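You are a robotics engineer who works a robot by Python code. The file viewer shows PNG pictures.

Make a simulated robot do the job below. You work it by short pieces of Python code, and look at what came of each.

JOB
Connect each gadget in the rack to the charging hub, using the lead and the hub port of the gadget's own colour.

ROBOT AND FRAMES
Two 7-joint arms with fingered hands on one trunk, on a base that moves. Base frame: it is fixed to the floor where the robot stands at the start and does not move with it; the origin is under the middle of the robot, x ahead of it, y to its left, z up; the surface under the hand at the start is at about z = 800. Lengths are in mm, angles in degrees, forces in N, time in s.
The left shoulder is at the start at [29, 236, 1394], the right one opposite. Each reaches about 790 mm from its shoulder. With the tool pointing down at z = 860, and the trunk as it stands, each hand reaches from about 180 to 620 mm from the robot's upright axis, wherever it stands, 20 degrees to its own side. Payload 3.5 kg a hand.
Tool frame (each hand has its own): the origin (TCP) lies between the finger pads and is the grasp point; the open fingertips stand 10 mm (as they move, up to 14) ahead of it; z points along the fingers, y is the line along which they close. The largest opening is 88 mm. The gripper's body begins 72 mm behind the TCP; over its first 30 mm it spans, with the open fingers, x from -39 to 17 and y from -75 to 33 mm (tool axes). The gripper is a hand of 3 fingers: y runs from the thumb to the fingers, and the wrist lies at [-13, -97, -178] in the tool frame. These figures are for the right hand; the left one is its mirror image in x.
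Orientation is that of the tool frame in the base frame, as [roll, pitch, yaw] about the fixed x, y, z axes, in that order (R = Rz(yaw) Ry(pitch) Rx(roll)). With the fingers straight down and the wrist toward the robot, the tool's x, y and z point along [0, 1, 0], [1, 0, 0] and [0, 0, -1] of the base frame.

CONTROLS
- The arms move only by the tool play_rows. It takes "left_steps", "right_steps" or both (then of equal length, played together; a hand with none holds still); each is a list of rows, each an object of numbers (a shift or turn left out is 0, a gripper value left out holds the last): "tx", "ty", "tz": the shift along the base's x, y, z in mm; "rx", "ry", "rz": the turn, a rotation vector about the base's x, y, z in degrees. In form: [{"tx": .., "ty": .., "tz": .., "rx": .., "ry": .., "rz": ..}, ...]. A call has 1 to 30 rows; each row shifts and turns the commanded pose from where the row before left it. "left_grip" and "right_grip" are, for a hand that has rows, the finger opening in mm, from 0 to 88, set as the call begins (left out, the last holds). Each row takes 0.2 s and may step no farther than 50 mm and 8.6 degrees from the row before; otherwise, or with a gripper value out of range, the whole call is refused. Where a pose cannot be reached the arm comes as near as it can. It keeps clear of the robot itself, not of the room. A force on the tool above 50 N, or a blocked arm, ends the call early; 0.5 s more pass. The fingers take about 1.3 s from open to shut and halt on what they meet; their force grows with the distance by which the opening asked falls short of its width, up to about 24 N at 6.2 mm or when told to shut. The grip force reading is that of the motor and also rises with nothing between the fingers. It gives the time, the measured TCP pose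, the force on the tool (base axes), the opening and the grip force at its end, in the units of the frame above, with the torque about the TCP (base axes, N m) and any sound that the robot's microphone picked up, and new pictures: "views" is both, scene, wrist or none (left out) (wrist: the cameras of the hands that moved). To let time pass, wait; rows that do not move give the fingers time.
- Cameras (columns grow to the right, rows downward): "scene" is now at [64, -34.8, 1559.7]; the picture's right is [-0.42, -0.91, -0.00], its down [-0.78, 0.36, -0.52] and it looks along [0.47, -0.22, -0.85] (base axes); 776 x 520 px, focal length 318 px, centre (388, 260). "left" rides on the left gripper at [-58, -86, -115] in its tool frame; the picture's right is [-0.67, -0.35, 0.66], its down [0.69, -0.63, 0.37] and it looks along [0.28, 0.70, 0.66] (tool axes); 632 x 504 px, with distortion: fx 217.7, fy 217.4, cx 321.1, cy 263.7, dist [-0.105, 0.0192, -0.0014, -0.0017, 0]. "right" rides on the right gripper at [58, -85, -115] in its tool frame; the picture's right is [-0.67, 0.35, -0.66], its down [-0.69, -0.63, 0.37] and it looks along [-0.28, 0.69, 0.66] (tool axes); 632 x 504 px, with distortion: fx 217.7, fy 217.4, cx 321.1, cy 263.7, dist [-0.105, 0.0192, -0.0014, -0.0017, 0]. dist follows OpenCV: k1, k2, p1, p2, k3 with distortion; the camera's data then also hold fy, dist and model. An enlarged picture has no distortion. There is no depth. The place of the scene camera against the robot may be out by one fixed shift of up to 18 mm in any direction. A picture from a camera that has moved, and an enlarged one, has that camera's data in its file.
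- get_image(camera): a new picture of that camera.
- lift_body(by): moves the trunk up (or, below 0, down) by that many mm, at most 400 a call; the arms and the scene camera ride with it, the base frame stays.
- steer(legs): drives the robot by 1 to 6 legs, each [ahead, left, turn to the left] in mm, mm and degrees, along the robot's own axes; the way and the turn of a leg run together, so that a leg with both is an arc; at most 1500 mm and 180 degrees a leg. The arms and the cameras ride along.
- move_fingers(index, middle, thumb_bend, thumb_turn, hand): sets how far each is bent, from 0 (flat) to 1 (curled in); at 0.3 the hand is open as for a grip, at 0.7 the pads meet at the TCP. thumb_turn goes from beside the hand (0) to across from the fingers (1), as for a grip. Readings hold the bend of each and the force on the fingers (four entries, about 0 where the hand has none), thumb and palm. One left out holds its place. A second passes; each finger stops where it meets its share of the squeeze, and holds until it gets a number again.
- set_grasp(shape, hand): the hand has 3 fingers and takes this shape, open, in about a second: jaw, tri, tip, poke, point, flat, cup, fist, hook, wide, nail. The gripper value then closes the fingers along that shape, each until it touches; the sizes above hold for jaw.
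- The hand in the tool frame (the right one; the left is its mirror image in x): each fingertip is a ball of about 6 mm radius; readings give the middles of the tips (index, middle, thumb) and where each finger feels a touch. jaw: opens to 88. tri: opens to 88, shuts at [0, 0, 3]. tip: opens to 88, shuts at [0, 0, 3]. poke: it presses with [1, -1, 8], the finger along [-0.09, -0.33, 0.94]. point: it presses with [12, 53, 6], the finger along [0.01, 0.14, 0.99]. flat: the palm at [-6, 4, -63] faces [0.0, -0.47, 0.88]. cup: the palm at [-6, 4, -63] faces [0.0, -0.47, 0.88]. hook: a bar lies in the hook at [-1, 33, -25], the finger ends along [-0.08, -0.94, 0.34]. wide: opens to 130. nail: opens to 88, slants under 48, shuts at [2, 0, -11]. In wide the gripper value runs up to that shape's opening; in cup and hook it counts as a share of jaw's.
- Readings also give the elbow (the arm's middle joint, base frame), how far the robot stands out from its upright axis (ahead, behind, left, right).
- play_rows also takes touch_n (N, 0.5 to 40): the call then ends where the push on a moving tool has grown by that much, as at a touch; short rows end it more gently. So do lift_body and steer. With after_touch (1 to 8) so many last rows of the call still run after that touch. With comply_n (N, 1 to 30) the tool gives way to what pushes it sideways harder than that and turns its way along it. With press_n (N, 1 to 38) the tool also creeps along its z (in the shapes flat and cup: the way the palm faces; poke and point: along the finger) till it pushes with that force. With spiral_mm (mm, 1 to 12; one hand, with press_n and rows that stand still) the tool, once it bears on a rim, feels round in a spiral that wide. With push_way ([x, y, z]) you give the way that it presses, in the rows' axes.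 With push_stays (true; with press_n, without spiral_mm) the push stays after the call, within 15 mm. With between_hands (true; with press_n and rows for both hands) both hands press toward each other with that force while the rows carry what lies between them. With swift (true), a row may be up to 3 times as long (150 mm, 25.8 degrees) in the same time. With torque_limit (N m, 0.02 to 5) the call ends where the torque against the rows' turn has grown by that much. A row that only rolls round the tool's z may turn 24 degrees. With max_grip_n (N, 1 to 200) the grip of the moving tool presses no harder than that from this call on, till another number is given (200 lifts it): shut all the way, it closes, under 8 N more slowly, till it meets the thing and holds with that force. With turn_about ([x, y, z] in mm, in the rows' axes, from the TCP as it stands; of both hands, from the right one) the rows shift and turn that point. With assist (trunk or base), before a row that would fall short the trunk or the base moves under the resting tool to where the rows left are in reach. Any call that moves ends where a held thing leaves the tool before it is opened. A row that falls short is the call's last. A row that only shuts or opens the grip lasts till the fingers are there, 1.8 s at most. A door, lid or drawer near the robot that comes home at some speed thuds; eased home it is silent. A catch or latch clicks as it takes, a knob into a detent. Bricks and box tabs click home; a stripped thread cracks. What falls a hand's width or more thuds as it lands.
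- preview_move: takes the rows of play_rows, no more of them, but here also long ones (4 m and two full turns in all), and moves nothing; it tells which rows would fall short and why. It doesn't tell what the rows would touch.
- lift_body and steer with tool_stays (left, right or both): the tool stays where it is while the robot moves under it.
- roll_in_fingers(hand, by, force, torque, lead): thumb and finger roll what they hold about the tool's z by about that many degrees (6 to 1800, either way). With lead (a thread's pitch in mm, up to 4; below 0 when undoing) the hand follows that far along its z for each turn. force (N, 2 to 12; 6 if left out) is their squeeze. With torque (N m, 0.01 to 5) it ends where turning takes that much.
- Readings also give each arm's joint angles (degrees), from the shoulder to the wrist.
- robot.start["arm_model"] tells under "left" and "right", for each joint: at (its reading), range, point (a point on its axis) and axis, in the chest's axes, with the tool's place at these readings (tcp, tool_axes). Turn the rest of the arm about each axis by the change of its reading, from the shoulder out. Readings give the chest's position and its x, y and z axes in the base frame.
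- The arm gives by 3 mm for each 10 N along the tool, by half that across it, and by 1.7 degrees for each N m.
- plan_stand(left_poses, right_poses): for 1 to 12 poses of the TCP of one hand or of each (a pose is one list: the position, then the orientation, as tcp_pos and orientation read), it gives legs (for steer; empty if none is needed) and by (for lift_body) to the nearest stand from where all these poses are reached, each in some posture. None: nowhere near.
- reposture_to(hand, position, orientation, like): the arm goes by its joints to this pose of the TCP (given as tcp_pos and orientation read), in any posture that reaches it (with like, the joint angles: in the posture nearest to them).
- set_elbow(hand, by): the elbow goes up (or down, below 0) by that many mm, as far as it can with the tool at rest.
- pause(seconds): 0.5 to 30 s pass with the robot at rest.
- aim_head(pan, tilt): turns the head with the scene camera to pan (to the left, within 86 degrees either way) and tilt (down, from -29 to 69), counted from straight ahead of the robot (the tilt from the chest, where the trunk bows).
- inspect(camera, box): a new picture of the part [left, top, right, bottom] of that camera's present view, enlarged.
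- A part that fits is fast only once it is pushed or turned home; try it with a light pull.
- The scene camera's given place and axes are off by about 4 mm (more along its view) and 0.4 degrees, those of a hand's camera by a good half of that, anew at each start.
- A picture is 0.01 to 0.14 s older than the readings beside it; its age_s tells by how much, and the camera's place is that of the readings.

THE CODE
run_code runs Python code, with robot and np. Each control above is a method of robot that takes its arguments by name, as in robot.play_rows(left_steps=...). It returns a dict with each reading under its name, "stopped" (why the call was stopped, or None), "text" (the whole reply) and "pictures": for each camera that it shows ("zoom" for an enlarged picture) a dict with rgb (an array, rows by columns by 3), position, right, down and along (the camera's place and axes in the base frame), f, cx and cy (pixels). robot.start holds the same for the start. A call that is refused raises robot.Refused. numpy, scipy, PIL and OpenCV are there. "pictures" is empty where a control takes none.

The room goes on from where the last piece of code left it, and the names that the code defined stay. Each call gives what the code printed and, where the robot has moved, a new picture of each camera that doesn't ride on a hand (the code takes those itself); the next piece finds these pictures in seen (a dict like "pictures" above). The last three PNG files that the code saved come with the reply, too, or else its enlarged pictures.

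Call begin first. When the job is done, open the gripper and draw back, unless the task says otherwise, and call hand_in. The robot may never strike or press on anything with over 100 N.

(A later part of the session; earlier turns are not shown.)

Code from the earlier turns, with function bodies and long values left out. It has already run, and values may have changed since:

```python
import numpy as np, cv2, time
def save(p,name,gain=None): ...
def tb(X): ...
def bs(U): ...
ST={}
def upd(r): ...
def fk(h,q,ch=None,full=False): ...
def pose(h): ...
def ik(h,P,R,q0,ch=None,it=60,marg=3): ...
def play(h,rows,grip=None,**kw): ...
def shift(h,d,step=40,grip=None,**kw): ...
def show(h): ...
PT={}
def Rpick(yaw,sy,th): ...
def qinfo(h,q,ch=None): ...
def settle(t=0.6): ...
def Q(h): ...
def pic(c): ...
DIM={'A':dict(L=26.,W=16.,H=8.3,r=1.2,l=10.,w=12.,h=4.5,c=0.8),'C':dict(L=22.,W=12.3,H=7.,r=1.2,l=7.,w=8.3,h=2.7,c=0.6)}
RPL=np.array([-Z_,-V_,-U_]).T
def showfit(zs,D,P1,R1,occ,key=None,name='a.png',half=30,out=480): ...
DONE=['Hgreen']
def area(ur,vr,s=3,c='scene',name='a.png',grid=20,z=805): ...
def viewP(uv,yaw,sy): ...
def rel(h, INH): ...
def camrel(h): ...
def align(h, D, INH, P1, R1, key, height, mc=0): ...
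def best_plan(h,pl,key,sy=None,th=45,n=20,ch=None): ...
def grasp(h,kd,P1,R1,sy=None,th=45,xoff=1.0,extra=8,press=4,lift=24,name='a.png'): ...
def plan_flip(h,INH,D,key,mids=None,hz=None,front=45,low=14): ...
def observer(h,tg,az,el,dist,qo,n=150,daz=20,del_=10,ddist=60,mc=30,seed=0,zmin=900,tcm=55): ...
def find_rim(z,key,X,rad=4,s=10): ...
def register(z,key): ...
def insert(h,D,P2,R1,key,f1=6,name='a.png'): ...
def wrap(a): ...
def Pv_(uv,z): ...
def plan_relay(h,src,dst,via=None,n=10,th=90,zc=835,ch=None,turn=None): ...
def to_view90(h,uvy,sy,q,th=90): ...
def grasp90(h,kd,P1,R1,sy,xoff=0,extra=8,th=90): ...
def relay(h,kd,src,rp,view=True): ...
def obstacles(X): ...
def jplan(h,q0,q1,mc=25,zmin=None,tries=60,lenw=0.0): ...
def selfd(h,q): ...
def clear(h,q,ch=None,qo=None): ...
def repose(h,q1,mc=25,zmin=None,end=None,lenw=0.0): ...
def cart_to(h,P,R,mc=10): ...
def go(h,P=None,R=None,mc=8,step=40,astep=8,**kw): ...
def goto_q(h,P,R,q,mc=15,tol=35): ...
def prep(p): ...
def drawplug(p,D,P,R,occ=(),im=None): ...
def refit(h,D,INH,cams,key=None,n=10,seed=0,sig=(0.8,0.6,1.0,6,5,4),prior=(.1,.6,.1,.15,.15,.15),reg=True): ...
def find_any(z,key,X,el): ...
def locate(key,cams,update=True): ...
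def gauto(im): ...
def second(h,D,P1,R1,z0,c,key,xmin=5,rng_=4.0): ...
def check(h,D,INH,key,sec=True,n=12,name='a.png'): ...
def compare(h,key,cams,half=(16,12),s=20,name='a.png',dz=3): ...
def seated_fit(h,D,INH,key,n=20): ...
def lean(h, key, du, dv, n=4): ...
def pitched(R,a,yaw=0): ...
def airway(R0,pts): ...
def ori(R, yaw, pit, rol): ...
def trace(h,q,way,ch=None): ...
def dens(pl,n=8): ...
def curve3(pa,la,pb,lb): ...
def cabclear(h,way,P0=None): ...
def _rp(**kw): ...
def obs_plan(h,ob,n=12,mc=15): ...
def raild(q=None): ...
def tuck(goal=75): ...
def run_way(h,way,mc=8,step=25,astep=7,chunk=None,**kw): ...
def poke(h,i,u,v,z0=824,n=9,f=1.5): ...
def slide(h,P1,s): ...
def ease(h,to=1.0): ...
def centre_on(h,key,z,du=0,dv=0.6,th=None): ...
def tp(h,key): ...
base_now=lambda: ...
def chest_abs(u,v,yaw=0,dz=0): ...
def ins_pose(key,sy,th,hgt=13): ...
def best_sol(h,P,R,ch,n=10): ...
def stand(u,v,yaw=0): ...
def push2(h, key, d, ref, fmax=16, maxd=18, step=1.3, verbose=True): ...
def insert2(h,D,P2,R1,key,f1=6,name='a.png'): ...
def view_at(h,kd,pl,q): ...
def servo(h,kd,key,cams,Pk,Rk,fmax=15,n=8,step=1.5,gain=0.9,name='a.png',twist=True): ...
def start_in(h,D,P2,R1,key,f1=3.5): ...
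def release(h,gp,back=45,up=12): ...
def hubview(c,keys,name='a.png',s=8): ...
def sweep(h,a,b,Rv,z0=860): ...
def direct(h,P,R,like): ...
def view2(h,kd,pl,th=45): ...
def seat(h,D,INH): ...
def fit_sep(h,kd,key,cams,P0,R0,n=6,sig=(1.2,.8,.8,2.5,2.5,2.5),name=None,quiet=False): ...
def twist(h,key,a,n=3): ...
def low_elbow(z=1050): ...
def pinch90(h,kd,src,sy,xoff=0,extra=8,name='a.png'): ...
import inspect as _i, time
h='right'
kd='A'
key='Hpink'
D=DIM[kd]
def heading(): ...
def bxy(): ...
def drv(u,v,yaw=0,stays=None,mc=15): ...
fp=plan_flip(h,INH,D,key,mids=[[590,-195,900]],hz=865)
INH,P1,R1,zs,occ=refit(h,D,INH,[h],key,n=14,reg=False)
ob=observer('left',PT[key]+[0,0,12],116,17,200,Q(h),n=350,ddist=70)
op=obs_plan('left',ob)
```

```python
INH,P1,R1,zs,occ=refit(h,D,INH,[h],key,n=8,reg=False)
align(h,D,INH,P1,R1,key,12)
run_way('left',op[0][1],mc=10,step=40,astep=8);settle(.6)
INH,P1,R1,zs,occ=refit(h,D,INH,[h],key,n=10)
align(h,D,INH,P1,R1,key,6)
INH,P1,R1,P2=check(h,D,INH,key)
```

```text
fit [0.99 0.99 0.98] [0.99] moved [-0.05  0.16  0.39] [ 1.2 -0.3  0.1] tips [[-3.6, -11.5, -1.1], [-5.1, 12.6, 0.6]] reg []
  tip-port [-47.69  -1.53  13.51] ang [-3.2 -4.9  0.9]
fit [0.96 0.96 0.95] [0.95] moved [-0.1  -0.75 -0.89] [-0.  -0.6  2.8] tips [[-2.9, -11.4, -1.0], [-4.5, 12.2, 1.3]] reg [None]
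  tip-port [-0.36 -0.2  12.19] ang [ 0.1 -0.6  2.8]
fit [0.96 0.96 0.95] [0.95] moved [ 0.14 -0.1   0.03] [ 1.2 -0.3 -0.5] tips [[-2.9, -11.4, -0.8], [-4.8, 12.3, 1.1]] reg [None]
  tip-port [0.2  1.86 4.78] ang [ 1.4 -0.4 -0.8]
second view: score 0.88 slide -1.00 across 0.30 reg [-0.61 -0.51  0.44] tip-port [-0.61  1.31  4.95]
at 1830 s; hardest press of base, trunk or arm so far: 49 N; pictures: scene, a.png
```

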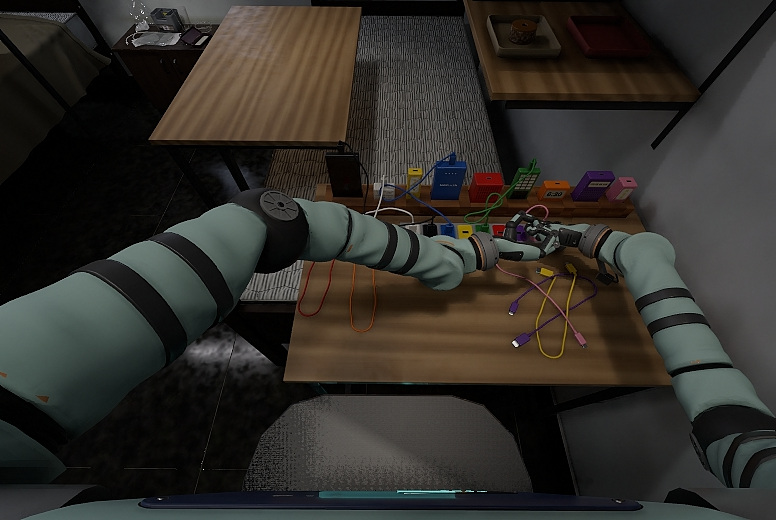

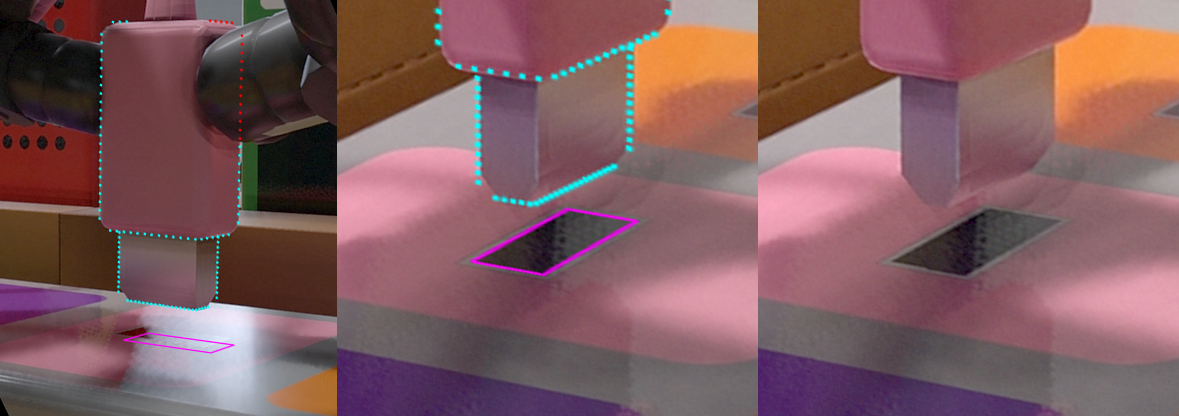

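```python
Pk=start_in(h,D,P2,R1,key)
Pk,Rk,sn=servo(h,kd,key,[h,'left'],Pk,RPL,fmax=12,n=6,twist=False);print(sn)
```

```text
ref [[1.8, 11.5, 27.8], [-0.5, -12.1, 29.3]]
1.3:[-0.5, -0.3, -0.2] 0.1:[-0.3, 0.4, 0.4] -1.1:[0.1, -0.5, 2.2] -2.3:[-0.2, 0.2, 2.8] -3.5:[-0.1, -0.4, 3.7] [] w 11.8 19.6
in port: scores [0.93, 0.72] seen [1.7, 2.0] lean u -0.8 v -2.5 twist 2.5 depth -1.0
    F [-0.  -0.7  5.2] tips [[1.4, 10.7, 21.5], [-0.7, -12.6, 22.3]] []
in port: scores [0.88, 0.6] seen [0.9, 0.4] lean u 0.3 v -0.9 twist 2.3 depth -1.0
    F [ 0.5 -0.1  8. ] tips [[1.6, 10.7, 21.4], [-0.6, -12.6, 22.2]] []
in port: scores [0.91, 0.66] seen [1.5, 0.6] lean u 0.3 v -1.5 twist -0.7 depth -1.8
    F [0.4 0.3 9.5] tips [[1.2, 11.5, 20.1], [-0.9, -11.8, 21.7]] []
in port: scores [0.9, 0.47] seen [-0.5, 0.5] lean u 0.7 v 1.0 twist -2.7 depth -3.0
    F [ 0.7  1.  10.6] tips [[0.9, 12.4, 18.2], [-0.8, -10.5, 20.4]] []
in port: scores [0.89, 0.45] seen [-1.6, 0.2] lean u 0.5 v 2.2 twist -2.7 depth -5.6
    F [0.6 0.7 7.6] tips [[1.0, 12.4, 15.9], [-0.6, -11.9, 17.3]] ['heard: snap']
in port: scores [0.98, 0.38] seen [-0.4, 2.6] lean u -1.3 v -0.4 twist -5.3 depth -7.1
True
at 1842 s; hardest press of base, trunk or arm so far: 49 N; pictures: scene, a.png
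```

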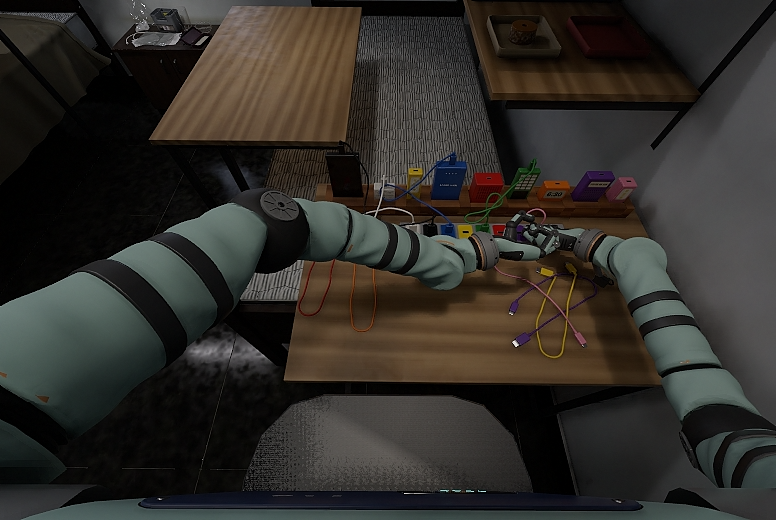

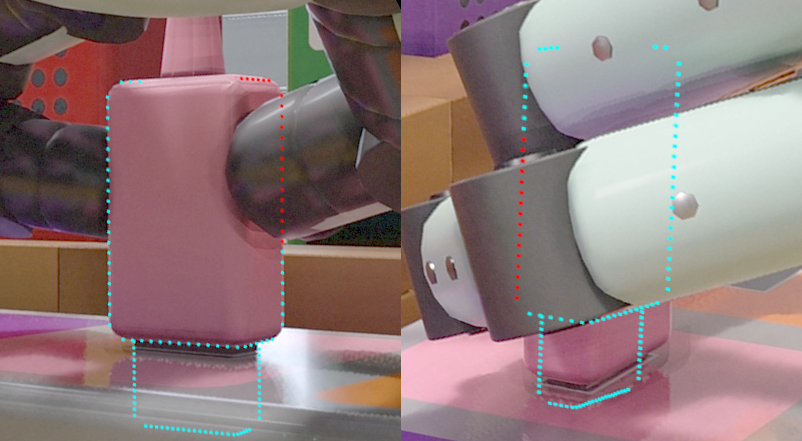

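```python
r=play(h,[dict(tz=-0.5)]*2+[{}]*2);print(r[h+'_mean force'],tp(h,key))
release(h,21,45,14);DONE.append(key);hubview('left',[key]);a=cv2.imread('a.png');hubview(h,[key],name='b.png');cv2.imwrite('a.png',np.hstack([a,cv2.imread('b.png')]))
```

```text
[0.22, 0.72, 7.63] [[1.0, 12.4, 15.9], [-0.6, -11.9, 17.3]]
home 11.75 []
eased 3.09
open F [0.07 0.6  0.96] [0.1, 0.4, 0.0, 0.0, 0.0, 0.0]
[]
at 1850 s; hardest press of base, trunk or arm so far: 49 N; pictures: scene, b.png, a.png
```

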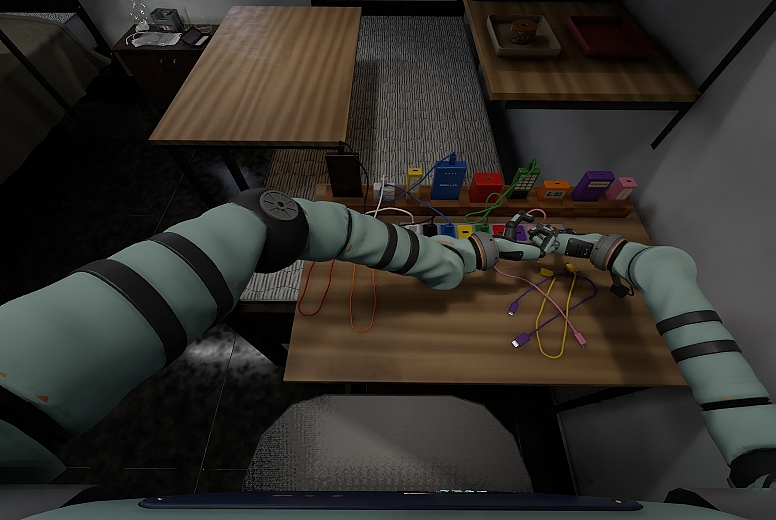

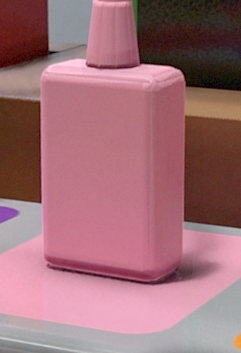

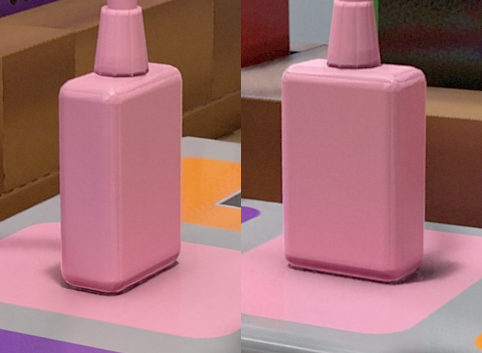

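```python
shift('left',bs([-20,150,90]),step=25)
shift(h,bs([-25,-20,40]),step=15);settle(.6);show(h);show('left');print(raild())
area((340,720),(-400,60),2.4,'scene','a.png')
```

```text
right tb [ 602.66 -205.64  921.4 ] z [ 0.88 -0.04 -0.47] y [ 0.03  1.   -0.03] F [0.4, -0.5, 0.1] w 21.6 ff [0.0, 0.1, 0.0, 0.1, 0.0, 0.0] q [  -1.   44.    1.  100.  105.  -48. -115.] elb [ 161. -303. 1020.]
left tb [ 559.65   26.33 1061.7 ] z [ 0.79 -0.59  0.18] y [-0.59 -0.81 -0.07] F [-0.4, 0.9, -0.2] w 20.2 ff [0.1, 0.0, 0.0, 0.0, 0.1, 0.0] q [  83.   33. -106.  104.   91.   49. -137.] elb [ 457.  450. 1212.]
65.17035916722986
at 1854 s; hardest press of base, trunk or arm so far: 49 N; pictures: scene, a.png
```

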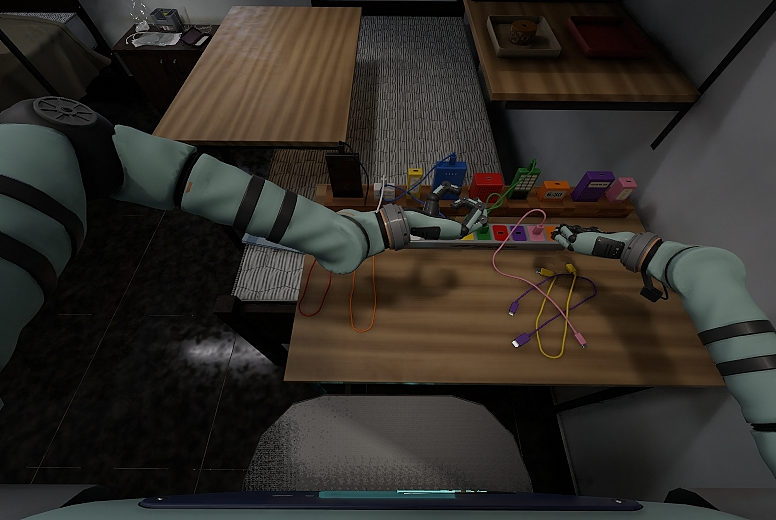

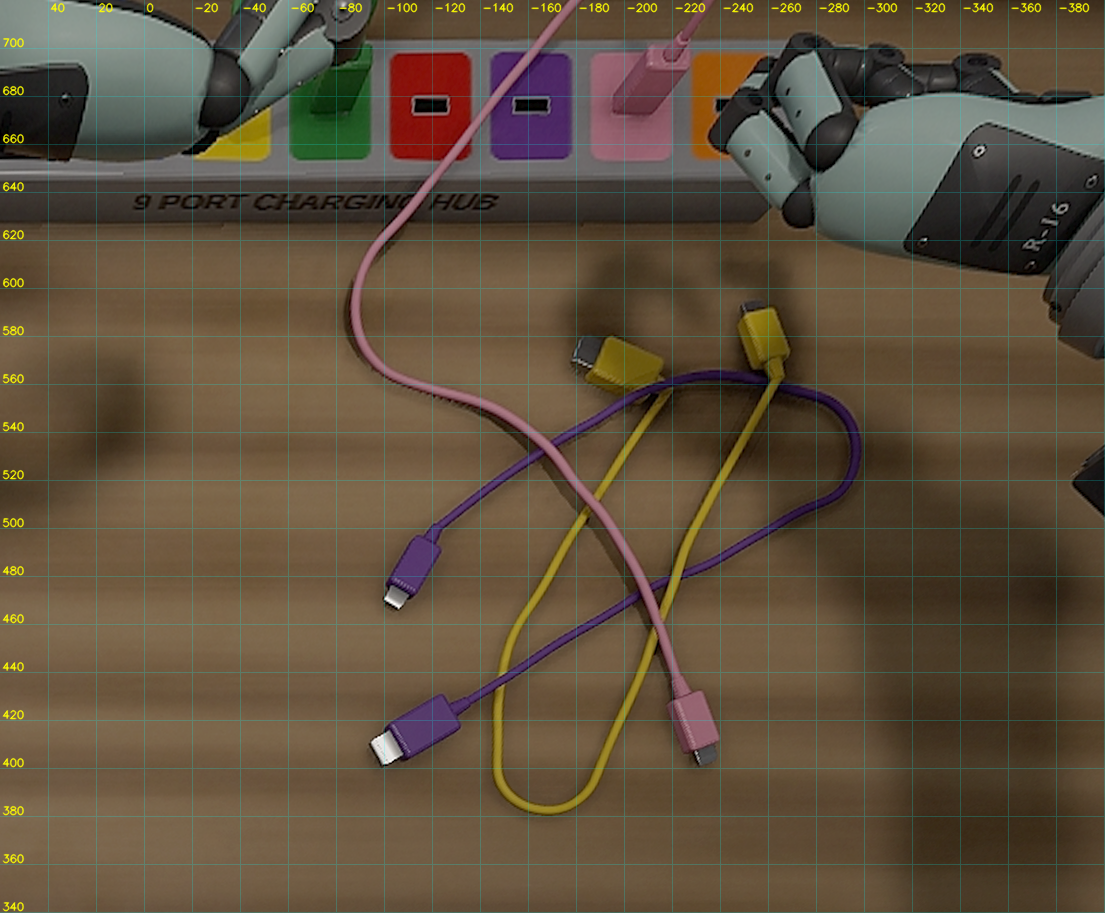

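```python
q0=Q('right')
for qp in ([-10,15,0,75,100,-30,-100],[-20,15,0,100,100,-30,-100],[-5,18,0,40,100,-30,-100],[-25,18,0,70,100,-20,-100]):
    qp=np.array(qp,float);P,R,pts,axs=fk('right',qp,None,True)
    print(qp,'tcp',(tb(P)-np.r_[bxy(),0]).round(),'elb',(tb(pts[3])-np.r_[bxy(),0]).round(),'z',tb(R[:,2]).round(2),clear('right',qp),[ (round(c[0]),c[1]) for c in [clear('right',qp,chest_abs(*s)) for s in ((120,0,-50),(120,-40,-45),(120,60,-25))]])
    print('   path',[(round(c[0]),c[1]) for c in [clear('right',q0+(qp-q0)*s) for s in np.linspace(0,1,7)]])
```

```text
[ -10.   15.    0.   75.  100.  -30. -100.] tcp [ 373. -296.  667.] elb [ -10. -320.  950.] z [ 0.44 -0.02 -0.9 ] (-65.94145275605081, 'wrist-table') [(8, 'knuckle-wall'), (-32, 'flange-wall'), (11, 'knuckle-table')]
   path [(55, 'elbow-rail'), (62, 'cam-table'), (24, 'cam-table'), (-11, 'cam-table'), (-43, 'cam-table'), (-55, 'flange-table'), (-66, 'wrist-table')]
[ -20.   15.    0.  100.  100.  -30. -100.] tcp [ 375. -268.  784.] elb [ -65. -317.  962.] z [ 0.65  0.01 -0.76] (-11.30611626576602, 'cam-table') [(36, 'knuckle-wall'), (-5, 'flange-wall'), (25, 'knuckle-table')]
   path [(55, 'elbow-rail'), (71, 'cam-table'), (44, 'cam-table'), (21, 'cam-table'), (3, 'cam-table'), (-11, 'cam-table'), (-11, 'cam-table')]
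[  -5.   18.    0.   40.  100.  -30. -100.] tcp [ 215. -374.  519.] elb [  18. -335.  952.] z [-0.06 -0.1  -0.99] (29.186455618514415, 'wrist-table') [(55, 'knuckle-wall'), (-3, 'wrist-wall'), (56, 'wrist-wall')]
   path [(55, 'elbow-rail'), (46, 'cam-table'), (-10, 'cam-table'), (-46, 'hand-table'), (-68, 'wrist-table'), (-35, 'wrist-table'), (29, 'wrist-table')]
[ -25.   18.    0.   70.  100.  -20. -100.] tcp [ 186. -379.  583.] elb [ -91. -330.  976.] z [ 0.12 -0.17 -0.98] (66.56969245176658, 'wrist7-table') [(82, 'knuckle-wall'), (31, 'knuckle-wall'), (98, 'wrist-wall')]
   path [(55, 'elbow-rail'), (49, 'cam-table'), (0, 'cam-table'), (-36, 'thumb-table'), (-56, 'wrist7-table'), (-2, 'wrist7-table'), (67, 'wrist7-table')]
at 1854 s; hardest press of base, trunk or arm so far: 49 N; pictures: none, as the robot has not moved
```

```python
for qp in ([-35,15,0,130,100,-30,-100],[-30,15,-20,130,100,-30,-100],[-20,15,-25,135,100,-30,-100],[-20,20,-40,130,100,-30,-100],[-10,20,-40,135,100,-30,-100],[-30,20,-30,135,100,-30,-100]):
    qp=np.array(qp,float);P,R,pts,axs=fk('right',qp,None,True)
    print(qp,'tcp',(tb(P)-np.r_[bxy(),0]).round(),'elb',(tb(pts[3])-np.r_[bxy(),0]).round(),'z',tb(R[:,2]).round(2),clear('right',qp),[ (round(c[0]),c[1]) for c in [clear('right',qp,chest_abs(*s)) for s in ((120,20,-55),(120,0,-50),(120,-40,-45),(120,60,-25))]])
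    print('   path',[(round(c[0]),c[1]) for c in [clear('right',q0+(qp-q0)*s,qo=Q('left')) for s in np.linspace(0,1,7)]])
```

```text
[ -35.   15.    0.  130.  100.  -30. -100.] tcp [ 326. -232.  935.] elb [-141. -308.  997.] z [ 0.82  0.06 -0.57] (94.54352005684504, 'cam-trunk') [(87, 'knuckle-rail'), (73, 'wrist-rail'), (40, 'wrist-rail'), (94, 'wrist-rail')]
   path [(55, 'elbow-rail'), (79, 'cam-table'), (65, 'cam-table'), (59, 'cam-table'), (62, 'cam-table'), (79, 'cam-table'), (95, 'cam-trunk')]
[ -30.   15.  -20.  130.  100.  -30. -100.] tcp [304. -81. 953.] elb [-118. -302.  982.] z [ 0.75  0.41 -0.52] (4.50715571684816, 'cam-trunk') [(5, 'cam-trunk'), (5, 'cam-trunk'), (5, 'cam-trunk'), (5, 'cam-trunk')]
   path [(55, 'elbow-rail'), (71, 'cam-table'), (53, 'cam-table'), (46, 'cam-table'), (54, 'cam-table'), (50, 'cam-trunk'), (5, 'cam-trunk')]
[ -20.   15.  -25.  135.  100.  -30. -100.] tcp [ 316.  -33. 1043.] elb [ -67. -305.  960.] z [ 0.78  0.54 -0.31] (20.393865616619394, 'cam-trunk') [(20, 'cam-trunk'), (20, 'cam-trunk'), (20, 'cam-trunk'), (20, 'cam-trunk')]
   path [(55, 'elbow-rail'), (80, 'cam-table'), (69, 'cam-table'), (61, 'knuckle-other knuckle'), (43, 'knuckle-other knuckle'), (41, 'knuckle-other hand'), (20, 'cam-trunk')]
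[ -20.   20.  -40.  130.  100.  -30. -100.] tcp [238.  39. 986.] elb [ -71. -324.  967.] z [ 0.56  0.71 -0.43] (-41.149802243839076, 'cam-trunk') [(-41, 'cam-trunk'), (-41, 'cam-trunk'), (-41, 'cam-trunk'), (-41, 'cam-trunk')]
   path [(55, 'elbow-rail'), (70, 'cam-table'), (50, 'cam-table'), (44, 'cam-table'), (56, 'cam-table'), (2, 'cam-trunk'), (-41, 'cam-trunk')]
[ -10.   20.  -40.  135.  100.  -30. -100.] tcp [ 256.   49. 1063.] elb [ -17. -327.  953.] z [ 0.6   0.76 -0.25] (-6.025187487402889, 'wrist-trunk') [(-6, 'wrist-trunk'), (-6, 'wrist-trunk'), (-6, 'wrist-trunk'), (-6, 'wrist-trunk')]
   path [(55, 'elbow-rail'), (79, 'elbow-rail'), (71, 'cam-table'), (55, 'knuckle-other knuckle'), (44, 'knuckle-other wrist7'), (37, 'cam-trunk'), (-6, 'wrist-trunk')]
[ -30.   20.  -30.  135.  100.  -30. -100.] tcp [254. -26. 983.] elb [-120. -323.  988.] z [ 0.67  0.57 -0.47] (-42.195662521034606, 'cam-trunk') [(-42, 'cam-trunk'), (-42, 'cam-trunk'), (-42, 'cam-trunk'), (-42, 'cam-trunk')]
   path [(55, 'elbow-rail'), (71, 'cam-table'), (53, 'cam-table'), (49, 'cam-table'), (67, 'cam-table'), (11, 'cam-trunk'), (-42, 'cam-trunk')]
at 1854 s; hardest press of base, trunk or arm so far: 49 N; pictures: none, as the robot has not moved
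```

```python
QPARK=np.array([-33,15,-6,130,100,-30,-100.])
def jway(h,q1,n=6):
    q0=Q(h);return [fk(h,q0+(q1-q0)*s)[:2] for s in np.linspace(0,1,n+1)[1:]]
way=jway('right',QPARK);trace('right',Q('right'),way)
run_way('right',way,mc=25,step=30,chunk=3);show('right');print(raild())
```

```text
[ 570. -165.  905.] True (66, 'elbow-rail') 39 [  -6.   39.   -0.  105.  104.  -45. -113.]
[ 538. -128.  896.] True (62, 'cam-table') 34 [ -12.   35.   -2.  110.  104.  -41. -110.]
[509. -96. 896.] True (56, 'cam-table') 29 [ -17.   31.   -3.  115.  103.  -37. -108.]
[483. -70. 904.] True (60, 'cam-table') 24 [ -22.   27.   -5.  120.  102.  -34. -106.]
[460. -50. 920.] True (77, 'cam-table') 19 [ -27.   23.   -6.  125.  102.  -30. -104.]
[442. -37. 940.] True (67, 'cam-trunk') 14 [ -33.   18.   -8.  130.  101.  -26. -102.]
right tb [441.33 -37.59 940.2 ] z [ 0.81  0.17 -0.56] y [0.35 0.63 0.69] F [0.1, 0.7, 0.2] w 21.6 ff [0.0, 0.0, 0.1, 0.0, 0.0, 0.0] q [ -33.   20.   -8.  131.  100.  -24. -100.] elb [ -14. -179.  995.]
190.80503806979232
at 1859 s; hardest press of base, trunk or arm so far: 49 N; pictures: scene
```

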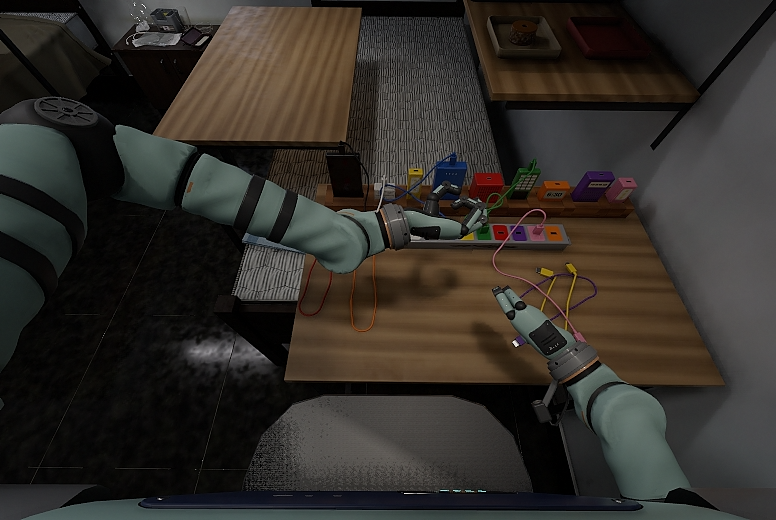

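```python
for s in [(110,-40,-50),(110,-20,-55),(110,0,-60),(110,-30,-60),(100,-20,-65),(120,-30,-50),(110,-50,-55)]:
    ch=chest_abs(*s);P,R=ins_pose('Gpink',-1,47)
    b=best_sol('left',P,R,ch,n=8)
    print(s,clear('right',Q('right'),ch),b)
print(robot.start['text'][:1500] if 'text' in robot.start else robot.start.keys())
```

```text
(110, -40, -50) (55.23721596510066, 'wrist-rail') (9.664195068713799, 10, 'thumb-Gpurple', 50, array([ 55.,  33., -53.,  52.,  25., -39.,   9.]))
(110, -20, -55) (66.67937206298726, 'cam-trunk') (9.57763101975743, 10, 'thumb-Gpurple', 47, array([ 44.,  24., -19.,  54.,  16., -44., -13.]))
(110, 0, -60) (66.67937206298726, 'cam-trunk') (9.549899676041196, 10, 'thumb-Gpurple', 32, array([ 43.,   9.,  21.,  56.,   4., -45., -43.]))
(110, -30, -60) (66.61657520344548, 'knuckle-rail') (9.553858543699597, 10, 'thumb-Gpurple', 33, array([ 36.,  10.,  18.,  66.,   9., -50., -42.]))
(100, -20, -65) (66.67937206298731, 'cam-trunk') (9.746567424475693, 10, 'thumb-Gpurple', 66, array([ 40.,  51., -43.,  68.,  24., -46.,  18.]))
(120, -30, -50) (61.92806462463173, 'wrist-rail') (9.644968398131983, 10, 'thumb-Gpurple', 50, array([ 69.,  36., -88.,  52.,  29., -35.,  37.]))
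(110, -50, -55) (56.394486287623636, 'wrist-rail') (9.66264162110054, 10, 'thumb-Gpurple', 43, array([  74.,   48., -104.,   65.,   24.,  -36.,   58.]))
time_s: 0.0
left_tcp_pos: [559.0, -51.6, 1086.6]
left_orientation: [-179.9, -0.1, 90.0]
left_ft_force: [0.1, -0.1, -0.4]
left_wrist_torque: [0.01, -0.03, 0.03]
left_width: 87.5
left_grasp_force: 0.0
left_shape: jaw
left_bend: [0.3, 0.3, 0.3, 0.97]
left_finger forces: [0.1, 0.1, 0.0, 0.1, 0.0, 0.1]
left_fingertips: [[-4.9, 48.8, 2.2], [9.0, 49.7, 3.0], [0.3, -50.0, 1.0]]
left_joint angles: [70.7, 11.5, -67.8, 65.2, 59.5, -86.0, 96.1]
left_elbow: [313.8, 210.3, 1293.0]
right_tcp_pos: [387.8, -397.5, 1032.0]
right_orientation: [-179.8, 0.0, 90.0]
right_ft_force: [0.6, 0.3, 0.0]
right_wrist_torque: [0.02, 0.02, 0.02]
right_width: 87.5
right_grasp_force: 0.0
right_shape: jaw
right_bend: [0.3, 0.3, 0.3, 0.97]
right_finger forces: [0.0, 0.0, 0.0, 0.0, 0.0, 0.0]
right_fingertips: [[5.6, 49.3, 2.4], [-9.7, 49.1, 3.0], [-0.3, -50.1, 0.9]]
right_joint angles: [-3.6, 27.9, 14.0, 114.3, 59.2, -92.3, 26.4]
right_elbow: [18.5, -387.5, 1116.6]
trunk travel left (down, up): [-455.0, 0.0]
robot x, y, heading: [-2.1, 1.3, -0.0]
stands out: [623.0, 230.0, 301.0, 467.0]
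chest position: [-26.9, -1.8, 1379.9]
chest axes: [[1.0, 0.0, -0.0019], [0.0, 1.0, 0.0014], [0.0019, -0.0014, 1.0]]
head pan, tilt: [-24.7, 58.6]
at 1859 s; hardest press of base, trunk or arm so far: 49 N; pictures: none, as the robot has not moved
```

```python
P,R=pose('left');q=Q('left');b=bxy()
for s in np.linspace(0,1,7)[1:]:
    ch=chest_abs(b[0]+(103-b[0])*s,b[1]+(-25-b[1])*s,-62*s);q,ok=ik('left',P,R,q,ch);print(ok,q.round(),clear('left',q,ch),clear('right',Q('right'),ch))
```

```text
True [  78.   49. -108.  115.   89.   54. -143.] (150.77860554542917, 'wrist-trunk') (66.67937206298723, 'cam-trunk')
True [  73.   66. -110.  125.   84.   60. -148.] (147.94012753578033, 'wrist-trunk') (66.67937206298723, 'cam-trunk')
True [  66.   83. -113.  133.   75.   67. -149.] (155.4945002889333, 'cam-table') (66.67937206298728, 'cam-trunk')
True [  56.   98. -118.  137.   60.   78. -150.] (155.4938816570616, 'cam-table') (66.67937206298728, 'cam-trunk')
True [  44.  109. -124.  138.   43.   96. -154.] (155.63562963809295, 'cam-table') (66.67937206298723, 'cam-trunk')
False [  41.  111. -144.  133.   22.  124. -169.] (157.60965958181305, 'cam-table') (66.67937206298737, 'cam-trunk')
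at 1859 s; hardest press of base, trunk or arm so far: 49 N; pictures: none, as the robot has not moved
```

```python
t0=time.time()
for s in [(103,-25,-62),(103,-10,-72)]:
    ch=chest_abs(*s);print(s,clear('right',Q('right'),ch))
    o=best_plan('left',(418,-229,-160),'Gpink',ch=ch,n=20)
    o=best_plan('left',(482,-114,145),'Gpurple',ch=ch,n=10)
    o=best_plan('left',(470,-330,-80),'Gpink',ch=ch,n=10)
print(time.time()-t0)
```

```text
(103, -25, -62) (66.67937206298737, 'cam-trunk')
False [ 21.  75. -65. 119.  -1.  -7. 117.] [  78.   55. -113.   69.   26.  -36.   67.] ((26.192346438631603, 'knuckle-table'), (21.649928634486457, 'thumb-Gpurple'), 18)
False [ 19.  74. -62. 119.  14.  -8. 101.] [ 70.  57. -97.  70.  28. -39.  54.] ((26.192334965374812, 'knuckle-table'), (21.64984107266976, 'thumb-Gpurple'), 18)
False [  11.   25.  -43.  112.    3. -106.  169.] [ 56.  55. -71.  69.  30. -43.  34.] ((26.184574391714705, 'knuckle-table'), (21.649583031336647, 'thumb-Gpurple'), 3)
False [  11.   25.  -43.  112.    3. -106.  169.] [ 56.  55. -71.  69.  30. -43.  34.] ((26.18459879095178, 'knuckle-table'), (21.649583031247822, 'thumb-Gpurple'), 3)
(103, -10, -72) (66.67937206298728, 'cam-trunk')
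False [ -5.  75. -41. 122.   7.  -8. 106.] [ 52.  69. -76.  78.  27. -44.  49.] ((26.192325927788602, 'knuckle-table'), (21.64888760265415, 'thumb-Gpurple'), 14)
False [  1.  79. -50. 122. -27. -10. 143.] [  68.   70. -103.   78.   24.  -41.   67.] ((26.196831415030942, 'knuckle-table'), (21.648869427997205, 'thumb-Gpurple'), 13)
False [  3.  81. -42.  98. 159. -70. -41.] [ 25.  77. -44.  95.  28. -50.  39.] ((13.181213165261696, 'cam-forearm'), (22.28596575308609, 'cam-forearm'), 3)
False [ -4.  12. -23. 116. -13. -93. 149.] [ 35.  62. -45.  77.  28. -49.  28.] ((26.1893598958535, 'knuckle-table'), (21.64880472582403, 'thumb-Gpurple'), 15)
5.719463348388672
at 1859 s; hardest press of base, trunk or arm so far: 49 N; pictures: none, as the robot has not moved
```

```python
h='left';kd='C';key='Gpink';D=DIM[kd];pl=(418,-229,-160)
S=(103,-25,-62);ch=chest_abs(*S)
qh,ok=ik(h,viewP(pl[:2],pl[2],1)+[0,0,140],Rpick(pl[2],1,45),np.array([21,75,-65,119,-1,-7,117.]),ch);print(ok,qh.round(),clear(h,qh,ch),qinfo(h,qh,ch))
P,R,pts,_=fk(h,qh,None,True);print('now',tb(P).round(),tb(pts[3]).round(),clear(h,qh,qo=Q('right')))
b=bxy()
for s in np.linspace(0,1,5)[1:]:
    c=chest_abs(b[0]+(S[0]-b[0])*s,b[1]+(S[1]-b[1])*s,S[2]*s);P,R,pts,_=fk(h,qh,c,True);print(tb(P).round(),tb(pts[3]).round(),clear(h,qh,c))
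```

```text
True [ 44.  94. -77. 130.  11.  -3. 119.] (173.36250800644865, 'cam-trunk') (np.float64(14.390281917424517), array([ 623.36,  124.84, 1260.  ]), array([ 547.61,  -97.69, 1094.71]))
now [467. 362. 978.] [ 228.  679. 1260.] (173.36250800644856, 'cam-trunk')
[507. 218. 978.] [ 362.  588. 1260.] (173.36250800644856, 'cam-trunk')
[519.  64. 978.] [ 479.  460. 1260.] (158.97492044341683, 'knuckle-plugHwhite')
[501. -89. 978.] [ 568.  302. 1260.] (166.95969264719915, 'knuckle-plugHgreen')
[ 454. -235.  978.] [ 623.  125. 1260.] (173.36250800644865, 'cam-trunk')
at 1859 s; hardest press of base, trunk or arm so far: 49 N; pictures: none, as the robot has not moved
```

```python
repose('left',qh,mc=35,zmin=950);show('left')
```

```text
path 2 (np.float64(54.73008153322894), 'low') [467.  35. 975.] [ 556.  362. 1061.]
posture differs [ 41.  94. -74. 130.  24.  -2. 105.] [ 44.  94. -77. 130.  11.  -3. 119.]
left tb [468.19 364.84 974.2 ] z [-0.1  -0.7  -0.71] y [ 0.99 -0.13 -0.  ] F [0.5, -0.4, -0.3] w 20.2 ff [0.0, 0.1, 0.1, 0.0, 0.0, 0.0] q [ 41.  94. -74. 130.  24.  -2. 105.] elb [ 225.  680. 1256.]
at 1867 s; hardest press of base, trunk or arm so far: 49 N; pictures: scene
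```

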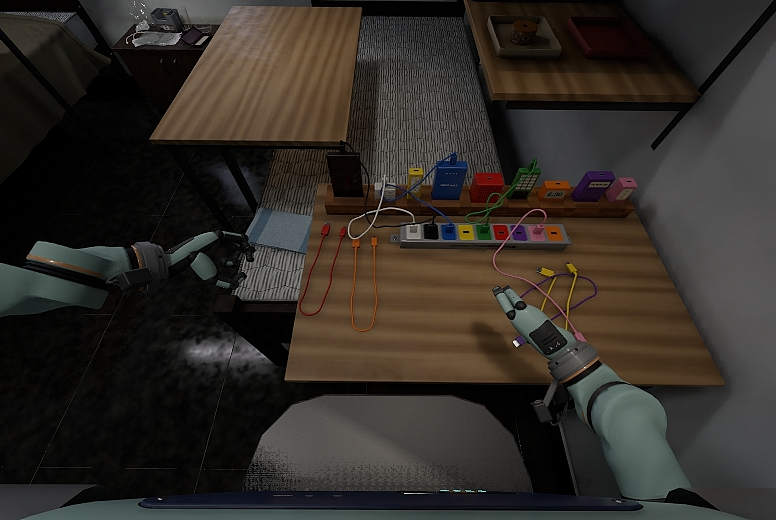

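```python
r=drv(85,50,-30);show('right');print(raild(),ST['stands out'])
```

```text
steer [  -4. -103.  -30.] stopped in leg 1: the robot was blocked (the scanner: something stands in the base's way); the commanded pose is now the measured one now [120. 143.] -0.5
right tb [437.22 -44.6  940.9 ] z [ 0.82  0.15 -0.56] y [0.35 0.63 0.69] F [0.1, -0.6, -0.1] w 21.6 ff [0.1, 0.1, 0.1, 0.0, 0.0, 0.1] q [ -33.   19.   -8.  131.  100.  -25. -100.] elb [ -19. -180.  997.]
191.12636423657779 [402.0, 258.0, 606.0, 385.0]
at 1870 s; hardest press of base, trunk or arm so far: 49 N; pictures: scene
```

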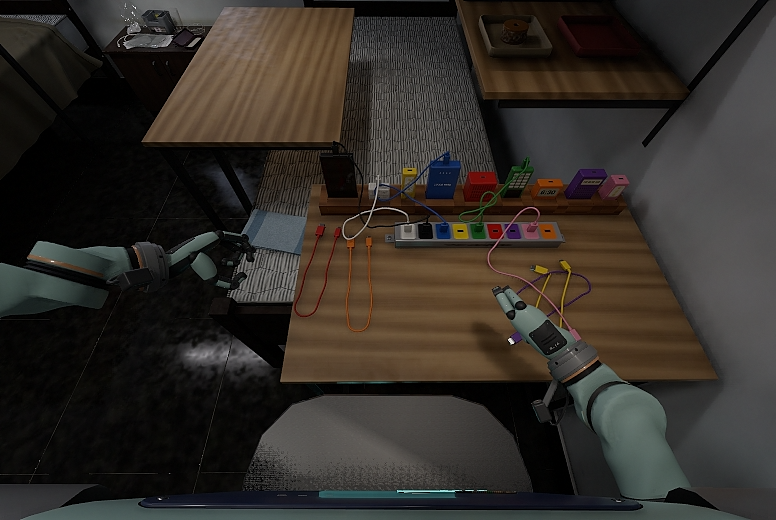

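```python
r=drv(85,120,0)
r=drv(85,0,0);print(raild(),clear('right',Q('right')))
r=drv(85,0,-25);print(raild(),clear('right',Q('right')))
```

```text
steer [-35. -23.   0.] None now [ 84. 118.] -0.1
steer [   1. -118.    0.] None now [86.  3.] 0.1
57.82266778644488 (54.58876312619768, 'elbow-rail')
steer [ -0.  -3. -25.] None now [81.  2.] -25.0
125.93761296742935 (66.88739004289786, 'cam-trunk')
at 1875 s; hardest press of base, trunk or arm so far: 49 N; pictures: scene
```

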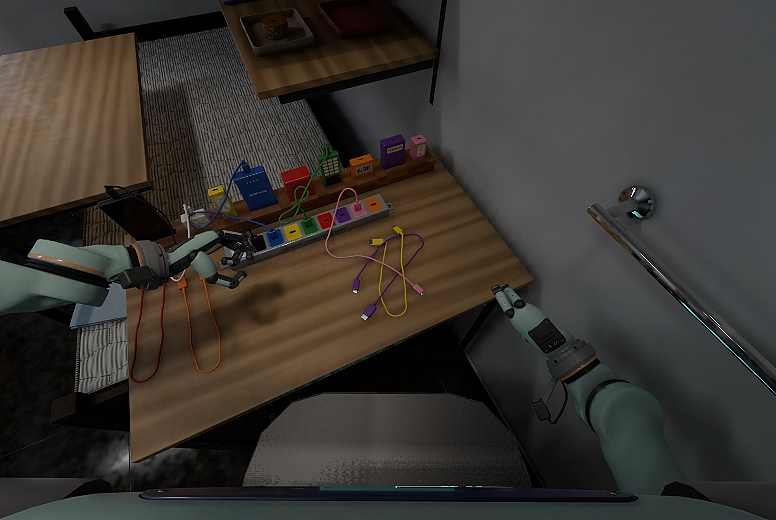

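```python
r=drv(85,0,-45);print(raild(),clear('right',Q('right')))
if not r['stopped']: r=drv(85,0,-62);print(raild(),clear('right',Q('right')))
if not r['stopped']: r=drv(103,-22,-62);print(raild(),clear('right',Q('right')))
show('left')
```

```text
steer [  4.   1. -20.] None now [90. -2.] -45.2
188.1278348280394 (67.39778748522059, 'cam-trunk')
steer [ -5.  -2. -17.] None now [82.  1.] -61.7
267.0079218028519 (66.84586349743358, 'cam-trunk')
steer [30.  8. -0.] None now [102. -21.] -62.4
246.59858330623416 (66.95864743500948, 'cam-trunk')
left tb [ 458.93 -230.89  973.  ] z [-0.67 -0.23 -0.71] y [ 0.34 -0.94 -0.  ] F [-0.4, 0.5, 0.4] w 20.2 ff [0.0, 0.1, 0.1, 0.0, 0.0, 0.1] q [ 41.  94. -74. 129.  24.  -2. 105.] elb [ 626.  126. 1259.]
at 1879 s; hardest press of base, trunk or arm so far: 49 N; pictures: scene
```

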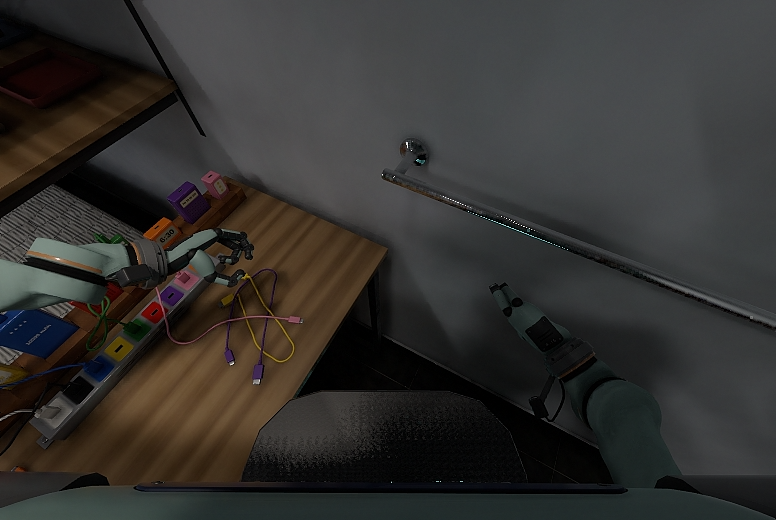

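```python
upd(robot.aim_head(pan=35,tilt=52))
play(h,[{}]*3,grip=20)
trace(h,Q(h),[(viewP(pl[:2],pl[2],1),Rpick(pl[2],1,45))])
P1,R1,rl=view2(h,kd,pl);print(rl);show(h)
```

```text
[ 454. -235.  838.] True (56, 'knuckle-table') 19 [ 23.  71. -67. 108.  14.   1.  98.]
found C [ 419.95 -227.79] -159.8 [0.95 0.95 0.95]
fit6 [ 420.08 -227.49  805.5 ] [  -5.4    0.8 -159.5] [0.97 0.97 0.97]
-5.360572502726202
left tb [ 455.36 -235.46  837.4 ] z [-0.67 -0.24 -0.71] y [ 0.34 -0.94 -0.  ] F [0.0, -0.2, 0.5] w 20.2 ff [0.0, 0.1, 0.0, 0.1, 0.0, 0.0] q [ 22.  72. -66. 108.  15.   2.  96.] elb [ 615.  119. 1137.]
at 1884 s; hardest press of base, trunk or arm so far: 49 N; pictures: scene, b.png
```

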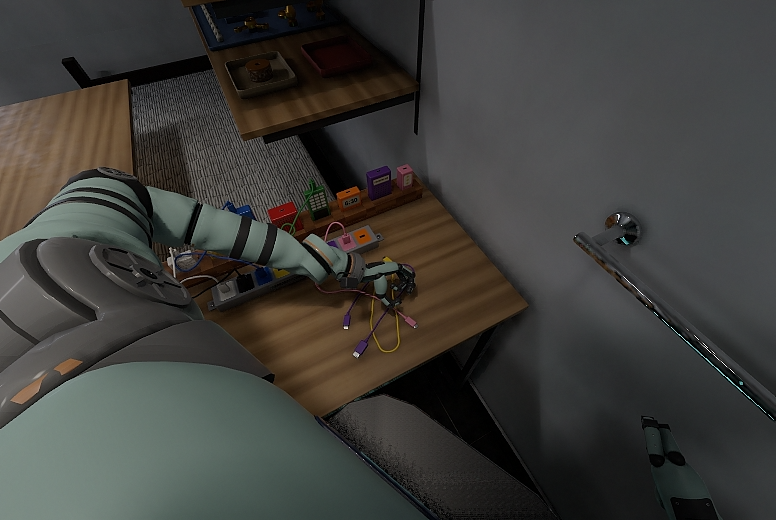

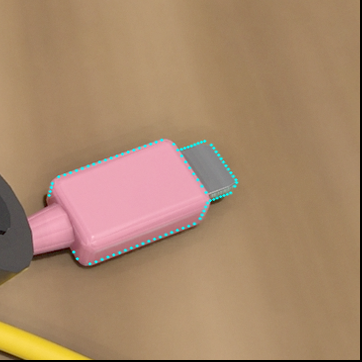

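```python
INH=grasp(h,kd,P1,R1,th=45,xoff=-1.0);show(h);print('in-hand angle',np.degrees(np.arccos(INH[1][2,0])))
```

```text
STOP stopped in row 9 (left hand): the force on the tool changed by as much as was asked; the commanded pose now lies on the row's line, as far along as the tool got
tips [ 427.23 -241.45  806.35  417.55 -209.63  806.89] F [ 0.39 -0.23  2.5 ] [0.1, 1.2, 0.0, 0.0, 0.1, 0.1]
 touches [[426.5, -244.9, 799.8], [435.2, -220.3, 805.0], None]
closed [ 423.68 -234.59  806.    418.1  -214.27  806.68] 7.6 [14.7, 0.0, 0.0, 0.0, 11.1, 0.0]
fit [0.96 0.95 0.95] [0.94] moved [ 2.33  0.5  -1.68] [-2.5  4.2  1.4] tips [[-1.3, 9.9, 2.3], [-3.7, -11.0, 1.9]] reg []
 w 5.7 11.1
left tb [ 417.56 -227.84  819.9 ] z [-0.67 -0.24 -0.7 ] y [ 0.35 -0.94 -0.01] F [-0.7, -0.1, -0.7] w 5.7 ff [11.1, 0.0, 0.0, 0.0, 11.0, 0.1] q [ 16.  67. -62. 111.  16.  -5.  94.] elb [ 595.  128. 1105.]
in-hand angle 40.56638422525887
at 1903 s; hardest press of base, trunk or arm so far: 49 N; pictures: scene, a.png
```

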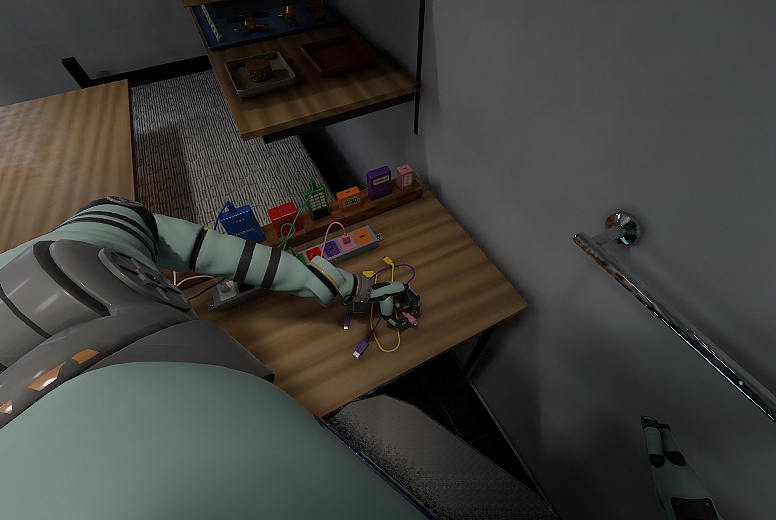

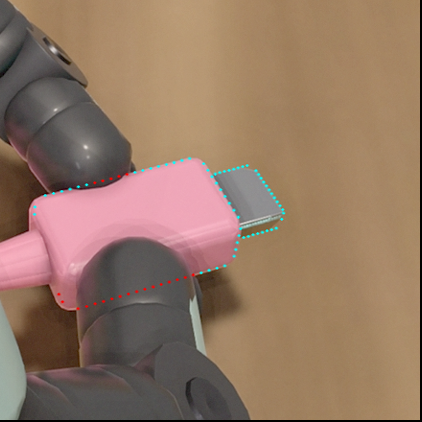

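```python
INH=seat(h,D,INH);print(rel(h,INH))
fp=plan_flip(h,INH,D,key,mids=[[560,-340,930],[600,-360,930],[540,-320,920]],hz=880,front=55,low=14)
trace(h,Q(h),fp[0][2]);print(cabclear(h,fp[0][2]))
```

```text
STOP stopped in row 7 (left hand): the force on the tool changed by as much as was asked; the commanded pose now lies on the row's line, as far along as the tool got
[22.5, 0.1, 0.1, 0.0, 20.7, 0.0]
fit [0.96 0.95 0.93] [0.93] moved [1.12 0.49 0.54] [  7.9  -1.3 -11.2] tips [[-2.5, 10.0, 2.8], [-2.7, -11.3, 2.4]] reg []
in-hand angle 43.09492125704126
[[-2.5, 10.0, 2.8], [-2.7, -11.3, 2.4]]
8.039918700010443 False (array([ 59.,  55., -82.,  68.,  16., -42.,  64.]), (8.039918700010443, 'thumb-Gpurple'), 17)
7.039922316888589 False (array([ 59.,  55., -82.,  68.,  16., -42.,  64.]), (8.039922316888589, 'thumb-Gpurple'), 20)
6.0399087856796605 False (array([ 59.,  55., -81.,  68.,  16., -42.,  63.]), (8.03990878567966, 'thumb-Gpurple'), 15)
[ 417. -228.  880.] True (67, 'knuckle-table') 23 [ 19.  75. -61. 121.  21. -11.  97.]
[ 453. -256.  892.] True (107, 'thumb-table') 18 [ 31.  75. -65. 126.  27. -36.  97.]
[ 488. -284.  905.] True (74, 'cam-forearm') 17 [ 41.  71. -68. 127.  32. -61.  93.]
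[ 524. -312.  918.] True (70, 'cam-forearm') 18 [ 47.  64. -72. 123.  33. -82.  89.]
[ 560. -340.  930.] True (63, 'cam-forearm') 23 [ 51.  57. -76. 116.  28. -97.  83.]
[ 714. -403.  921.] True (44, 'knuckle-wall') 33 [ 60.  58. -80.  83.  21. -57.  67.]
[ 769. -403.  921.] True (28, 'thumb-Gpurple') 65 [ 61.  58. -82.  72.  20. -43.  62.]
[(86, 'green', 'wrist'), (120, 'green', 'wrist'), (165, 'green', 'wrist'), (205, 'green', 'wrist'), (231, 'green', 'wrist7'), (164, 'green', 'wrist'), (132, 'green', 'wrist')]
at 1910 s; hardest press of base, trunk or arm so far: 49 N; pictures: scene, a.png
```

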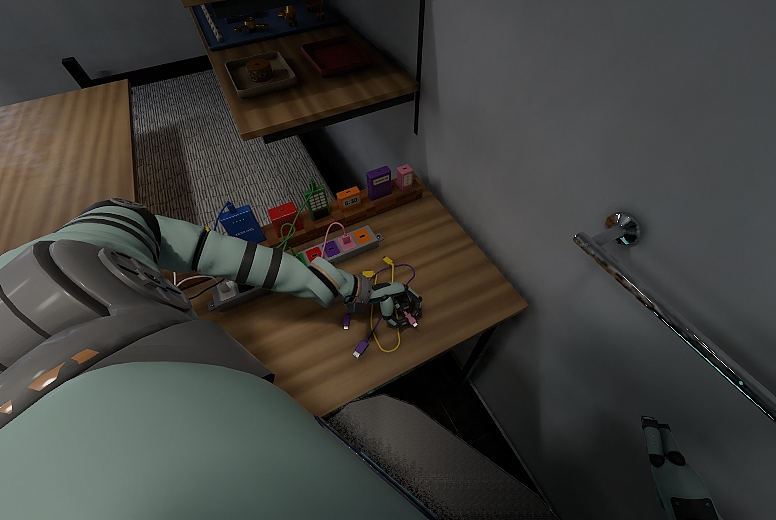

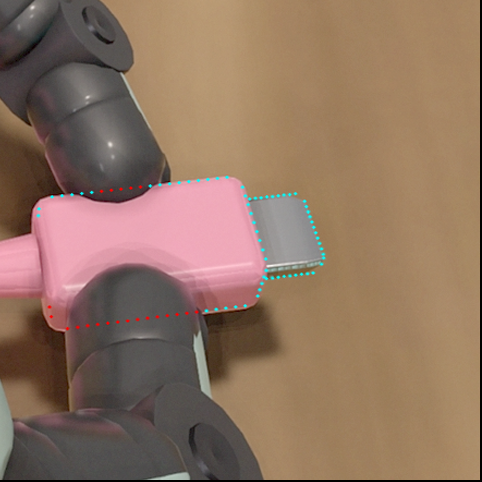

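```python
run_way(h,fp[0][2][:-1],step=18,astep=6,chunk=5);settle(.6);show(h)
INH,P1,R1,zs,occ=refit(h,D,INH,[h],key,n=16);showfit(zs,D,P1,R1,occ,key,name='a.png',half=45)
save(pic(h),'b.png')
```

```text
left tb [ 716.29 -403.49  918.9 ] z [ 0.68 -0.05 -0.73] y [ 0.11 -0.98  0.17] F [-0.2, -0.9, 0.3] w 4.7 ff [11.6, 0.0, 0.1, 0.0, 11.7, 0.1] q [ 59.  58. -78.  83.  21. -57.  66.] elb [ 613.  -40. 1168.]
fit [0.84 0.84 0.83] [0.83] moved [ 0.29  0.25 -1.47] [-1.3 -2.4  3.3] tips [[-2.9, 9.6, 1.7], [-4.3, -10.9, 3.1]] reg [array([-0.48, -0.69, -0.55])]
  tip-port [-52.78  -1.52  11.76] ang [-1.7 -2.1  3.1]
at 1920 s; hardest press of base, trunk or arm so far: 49 N; pictures: scene, a.png, b.png
```

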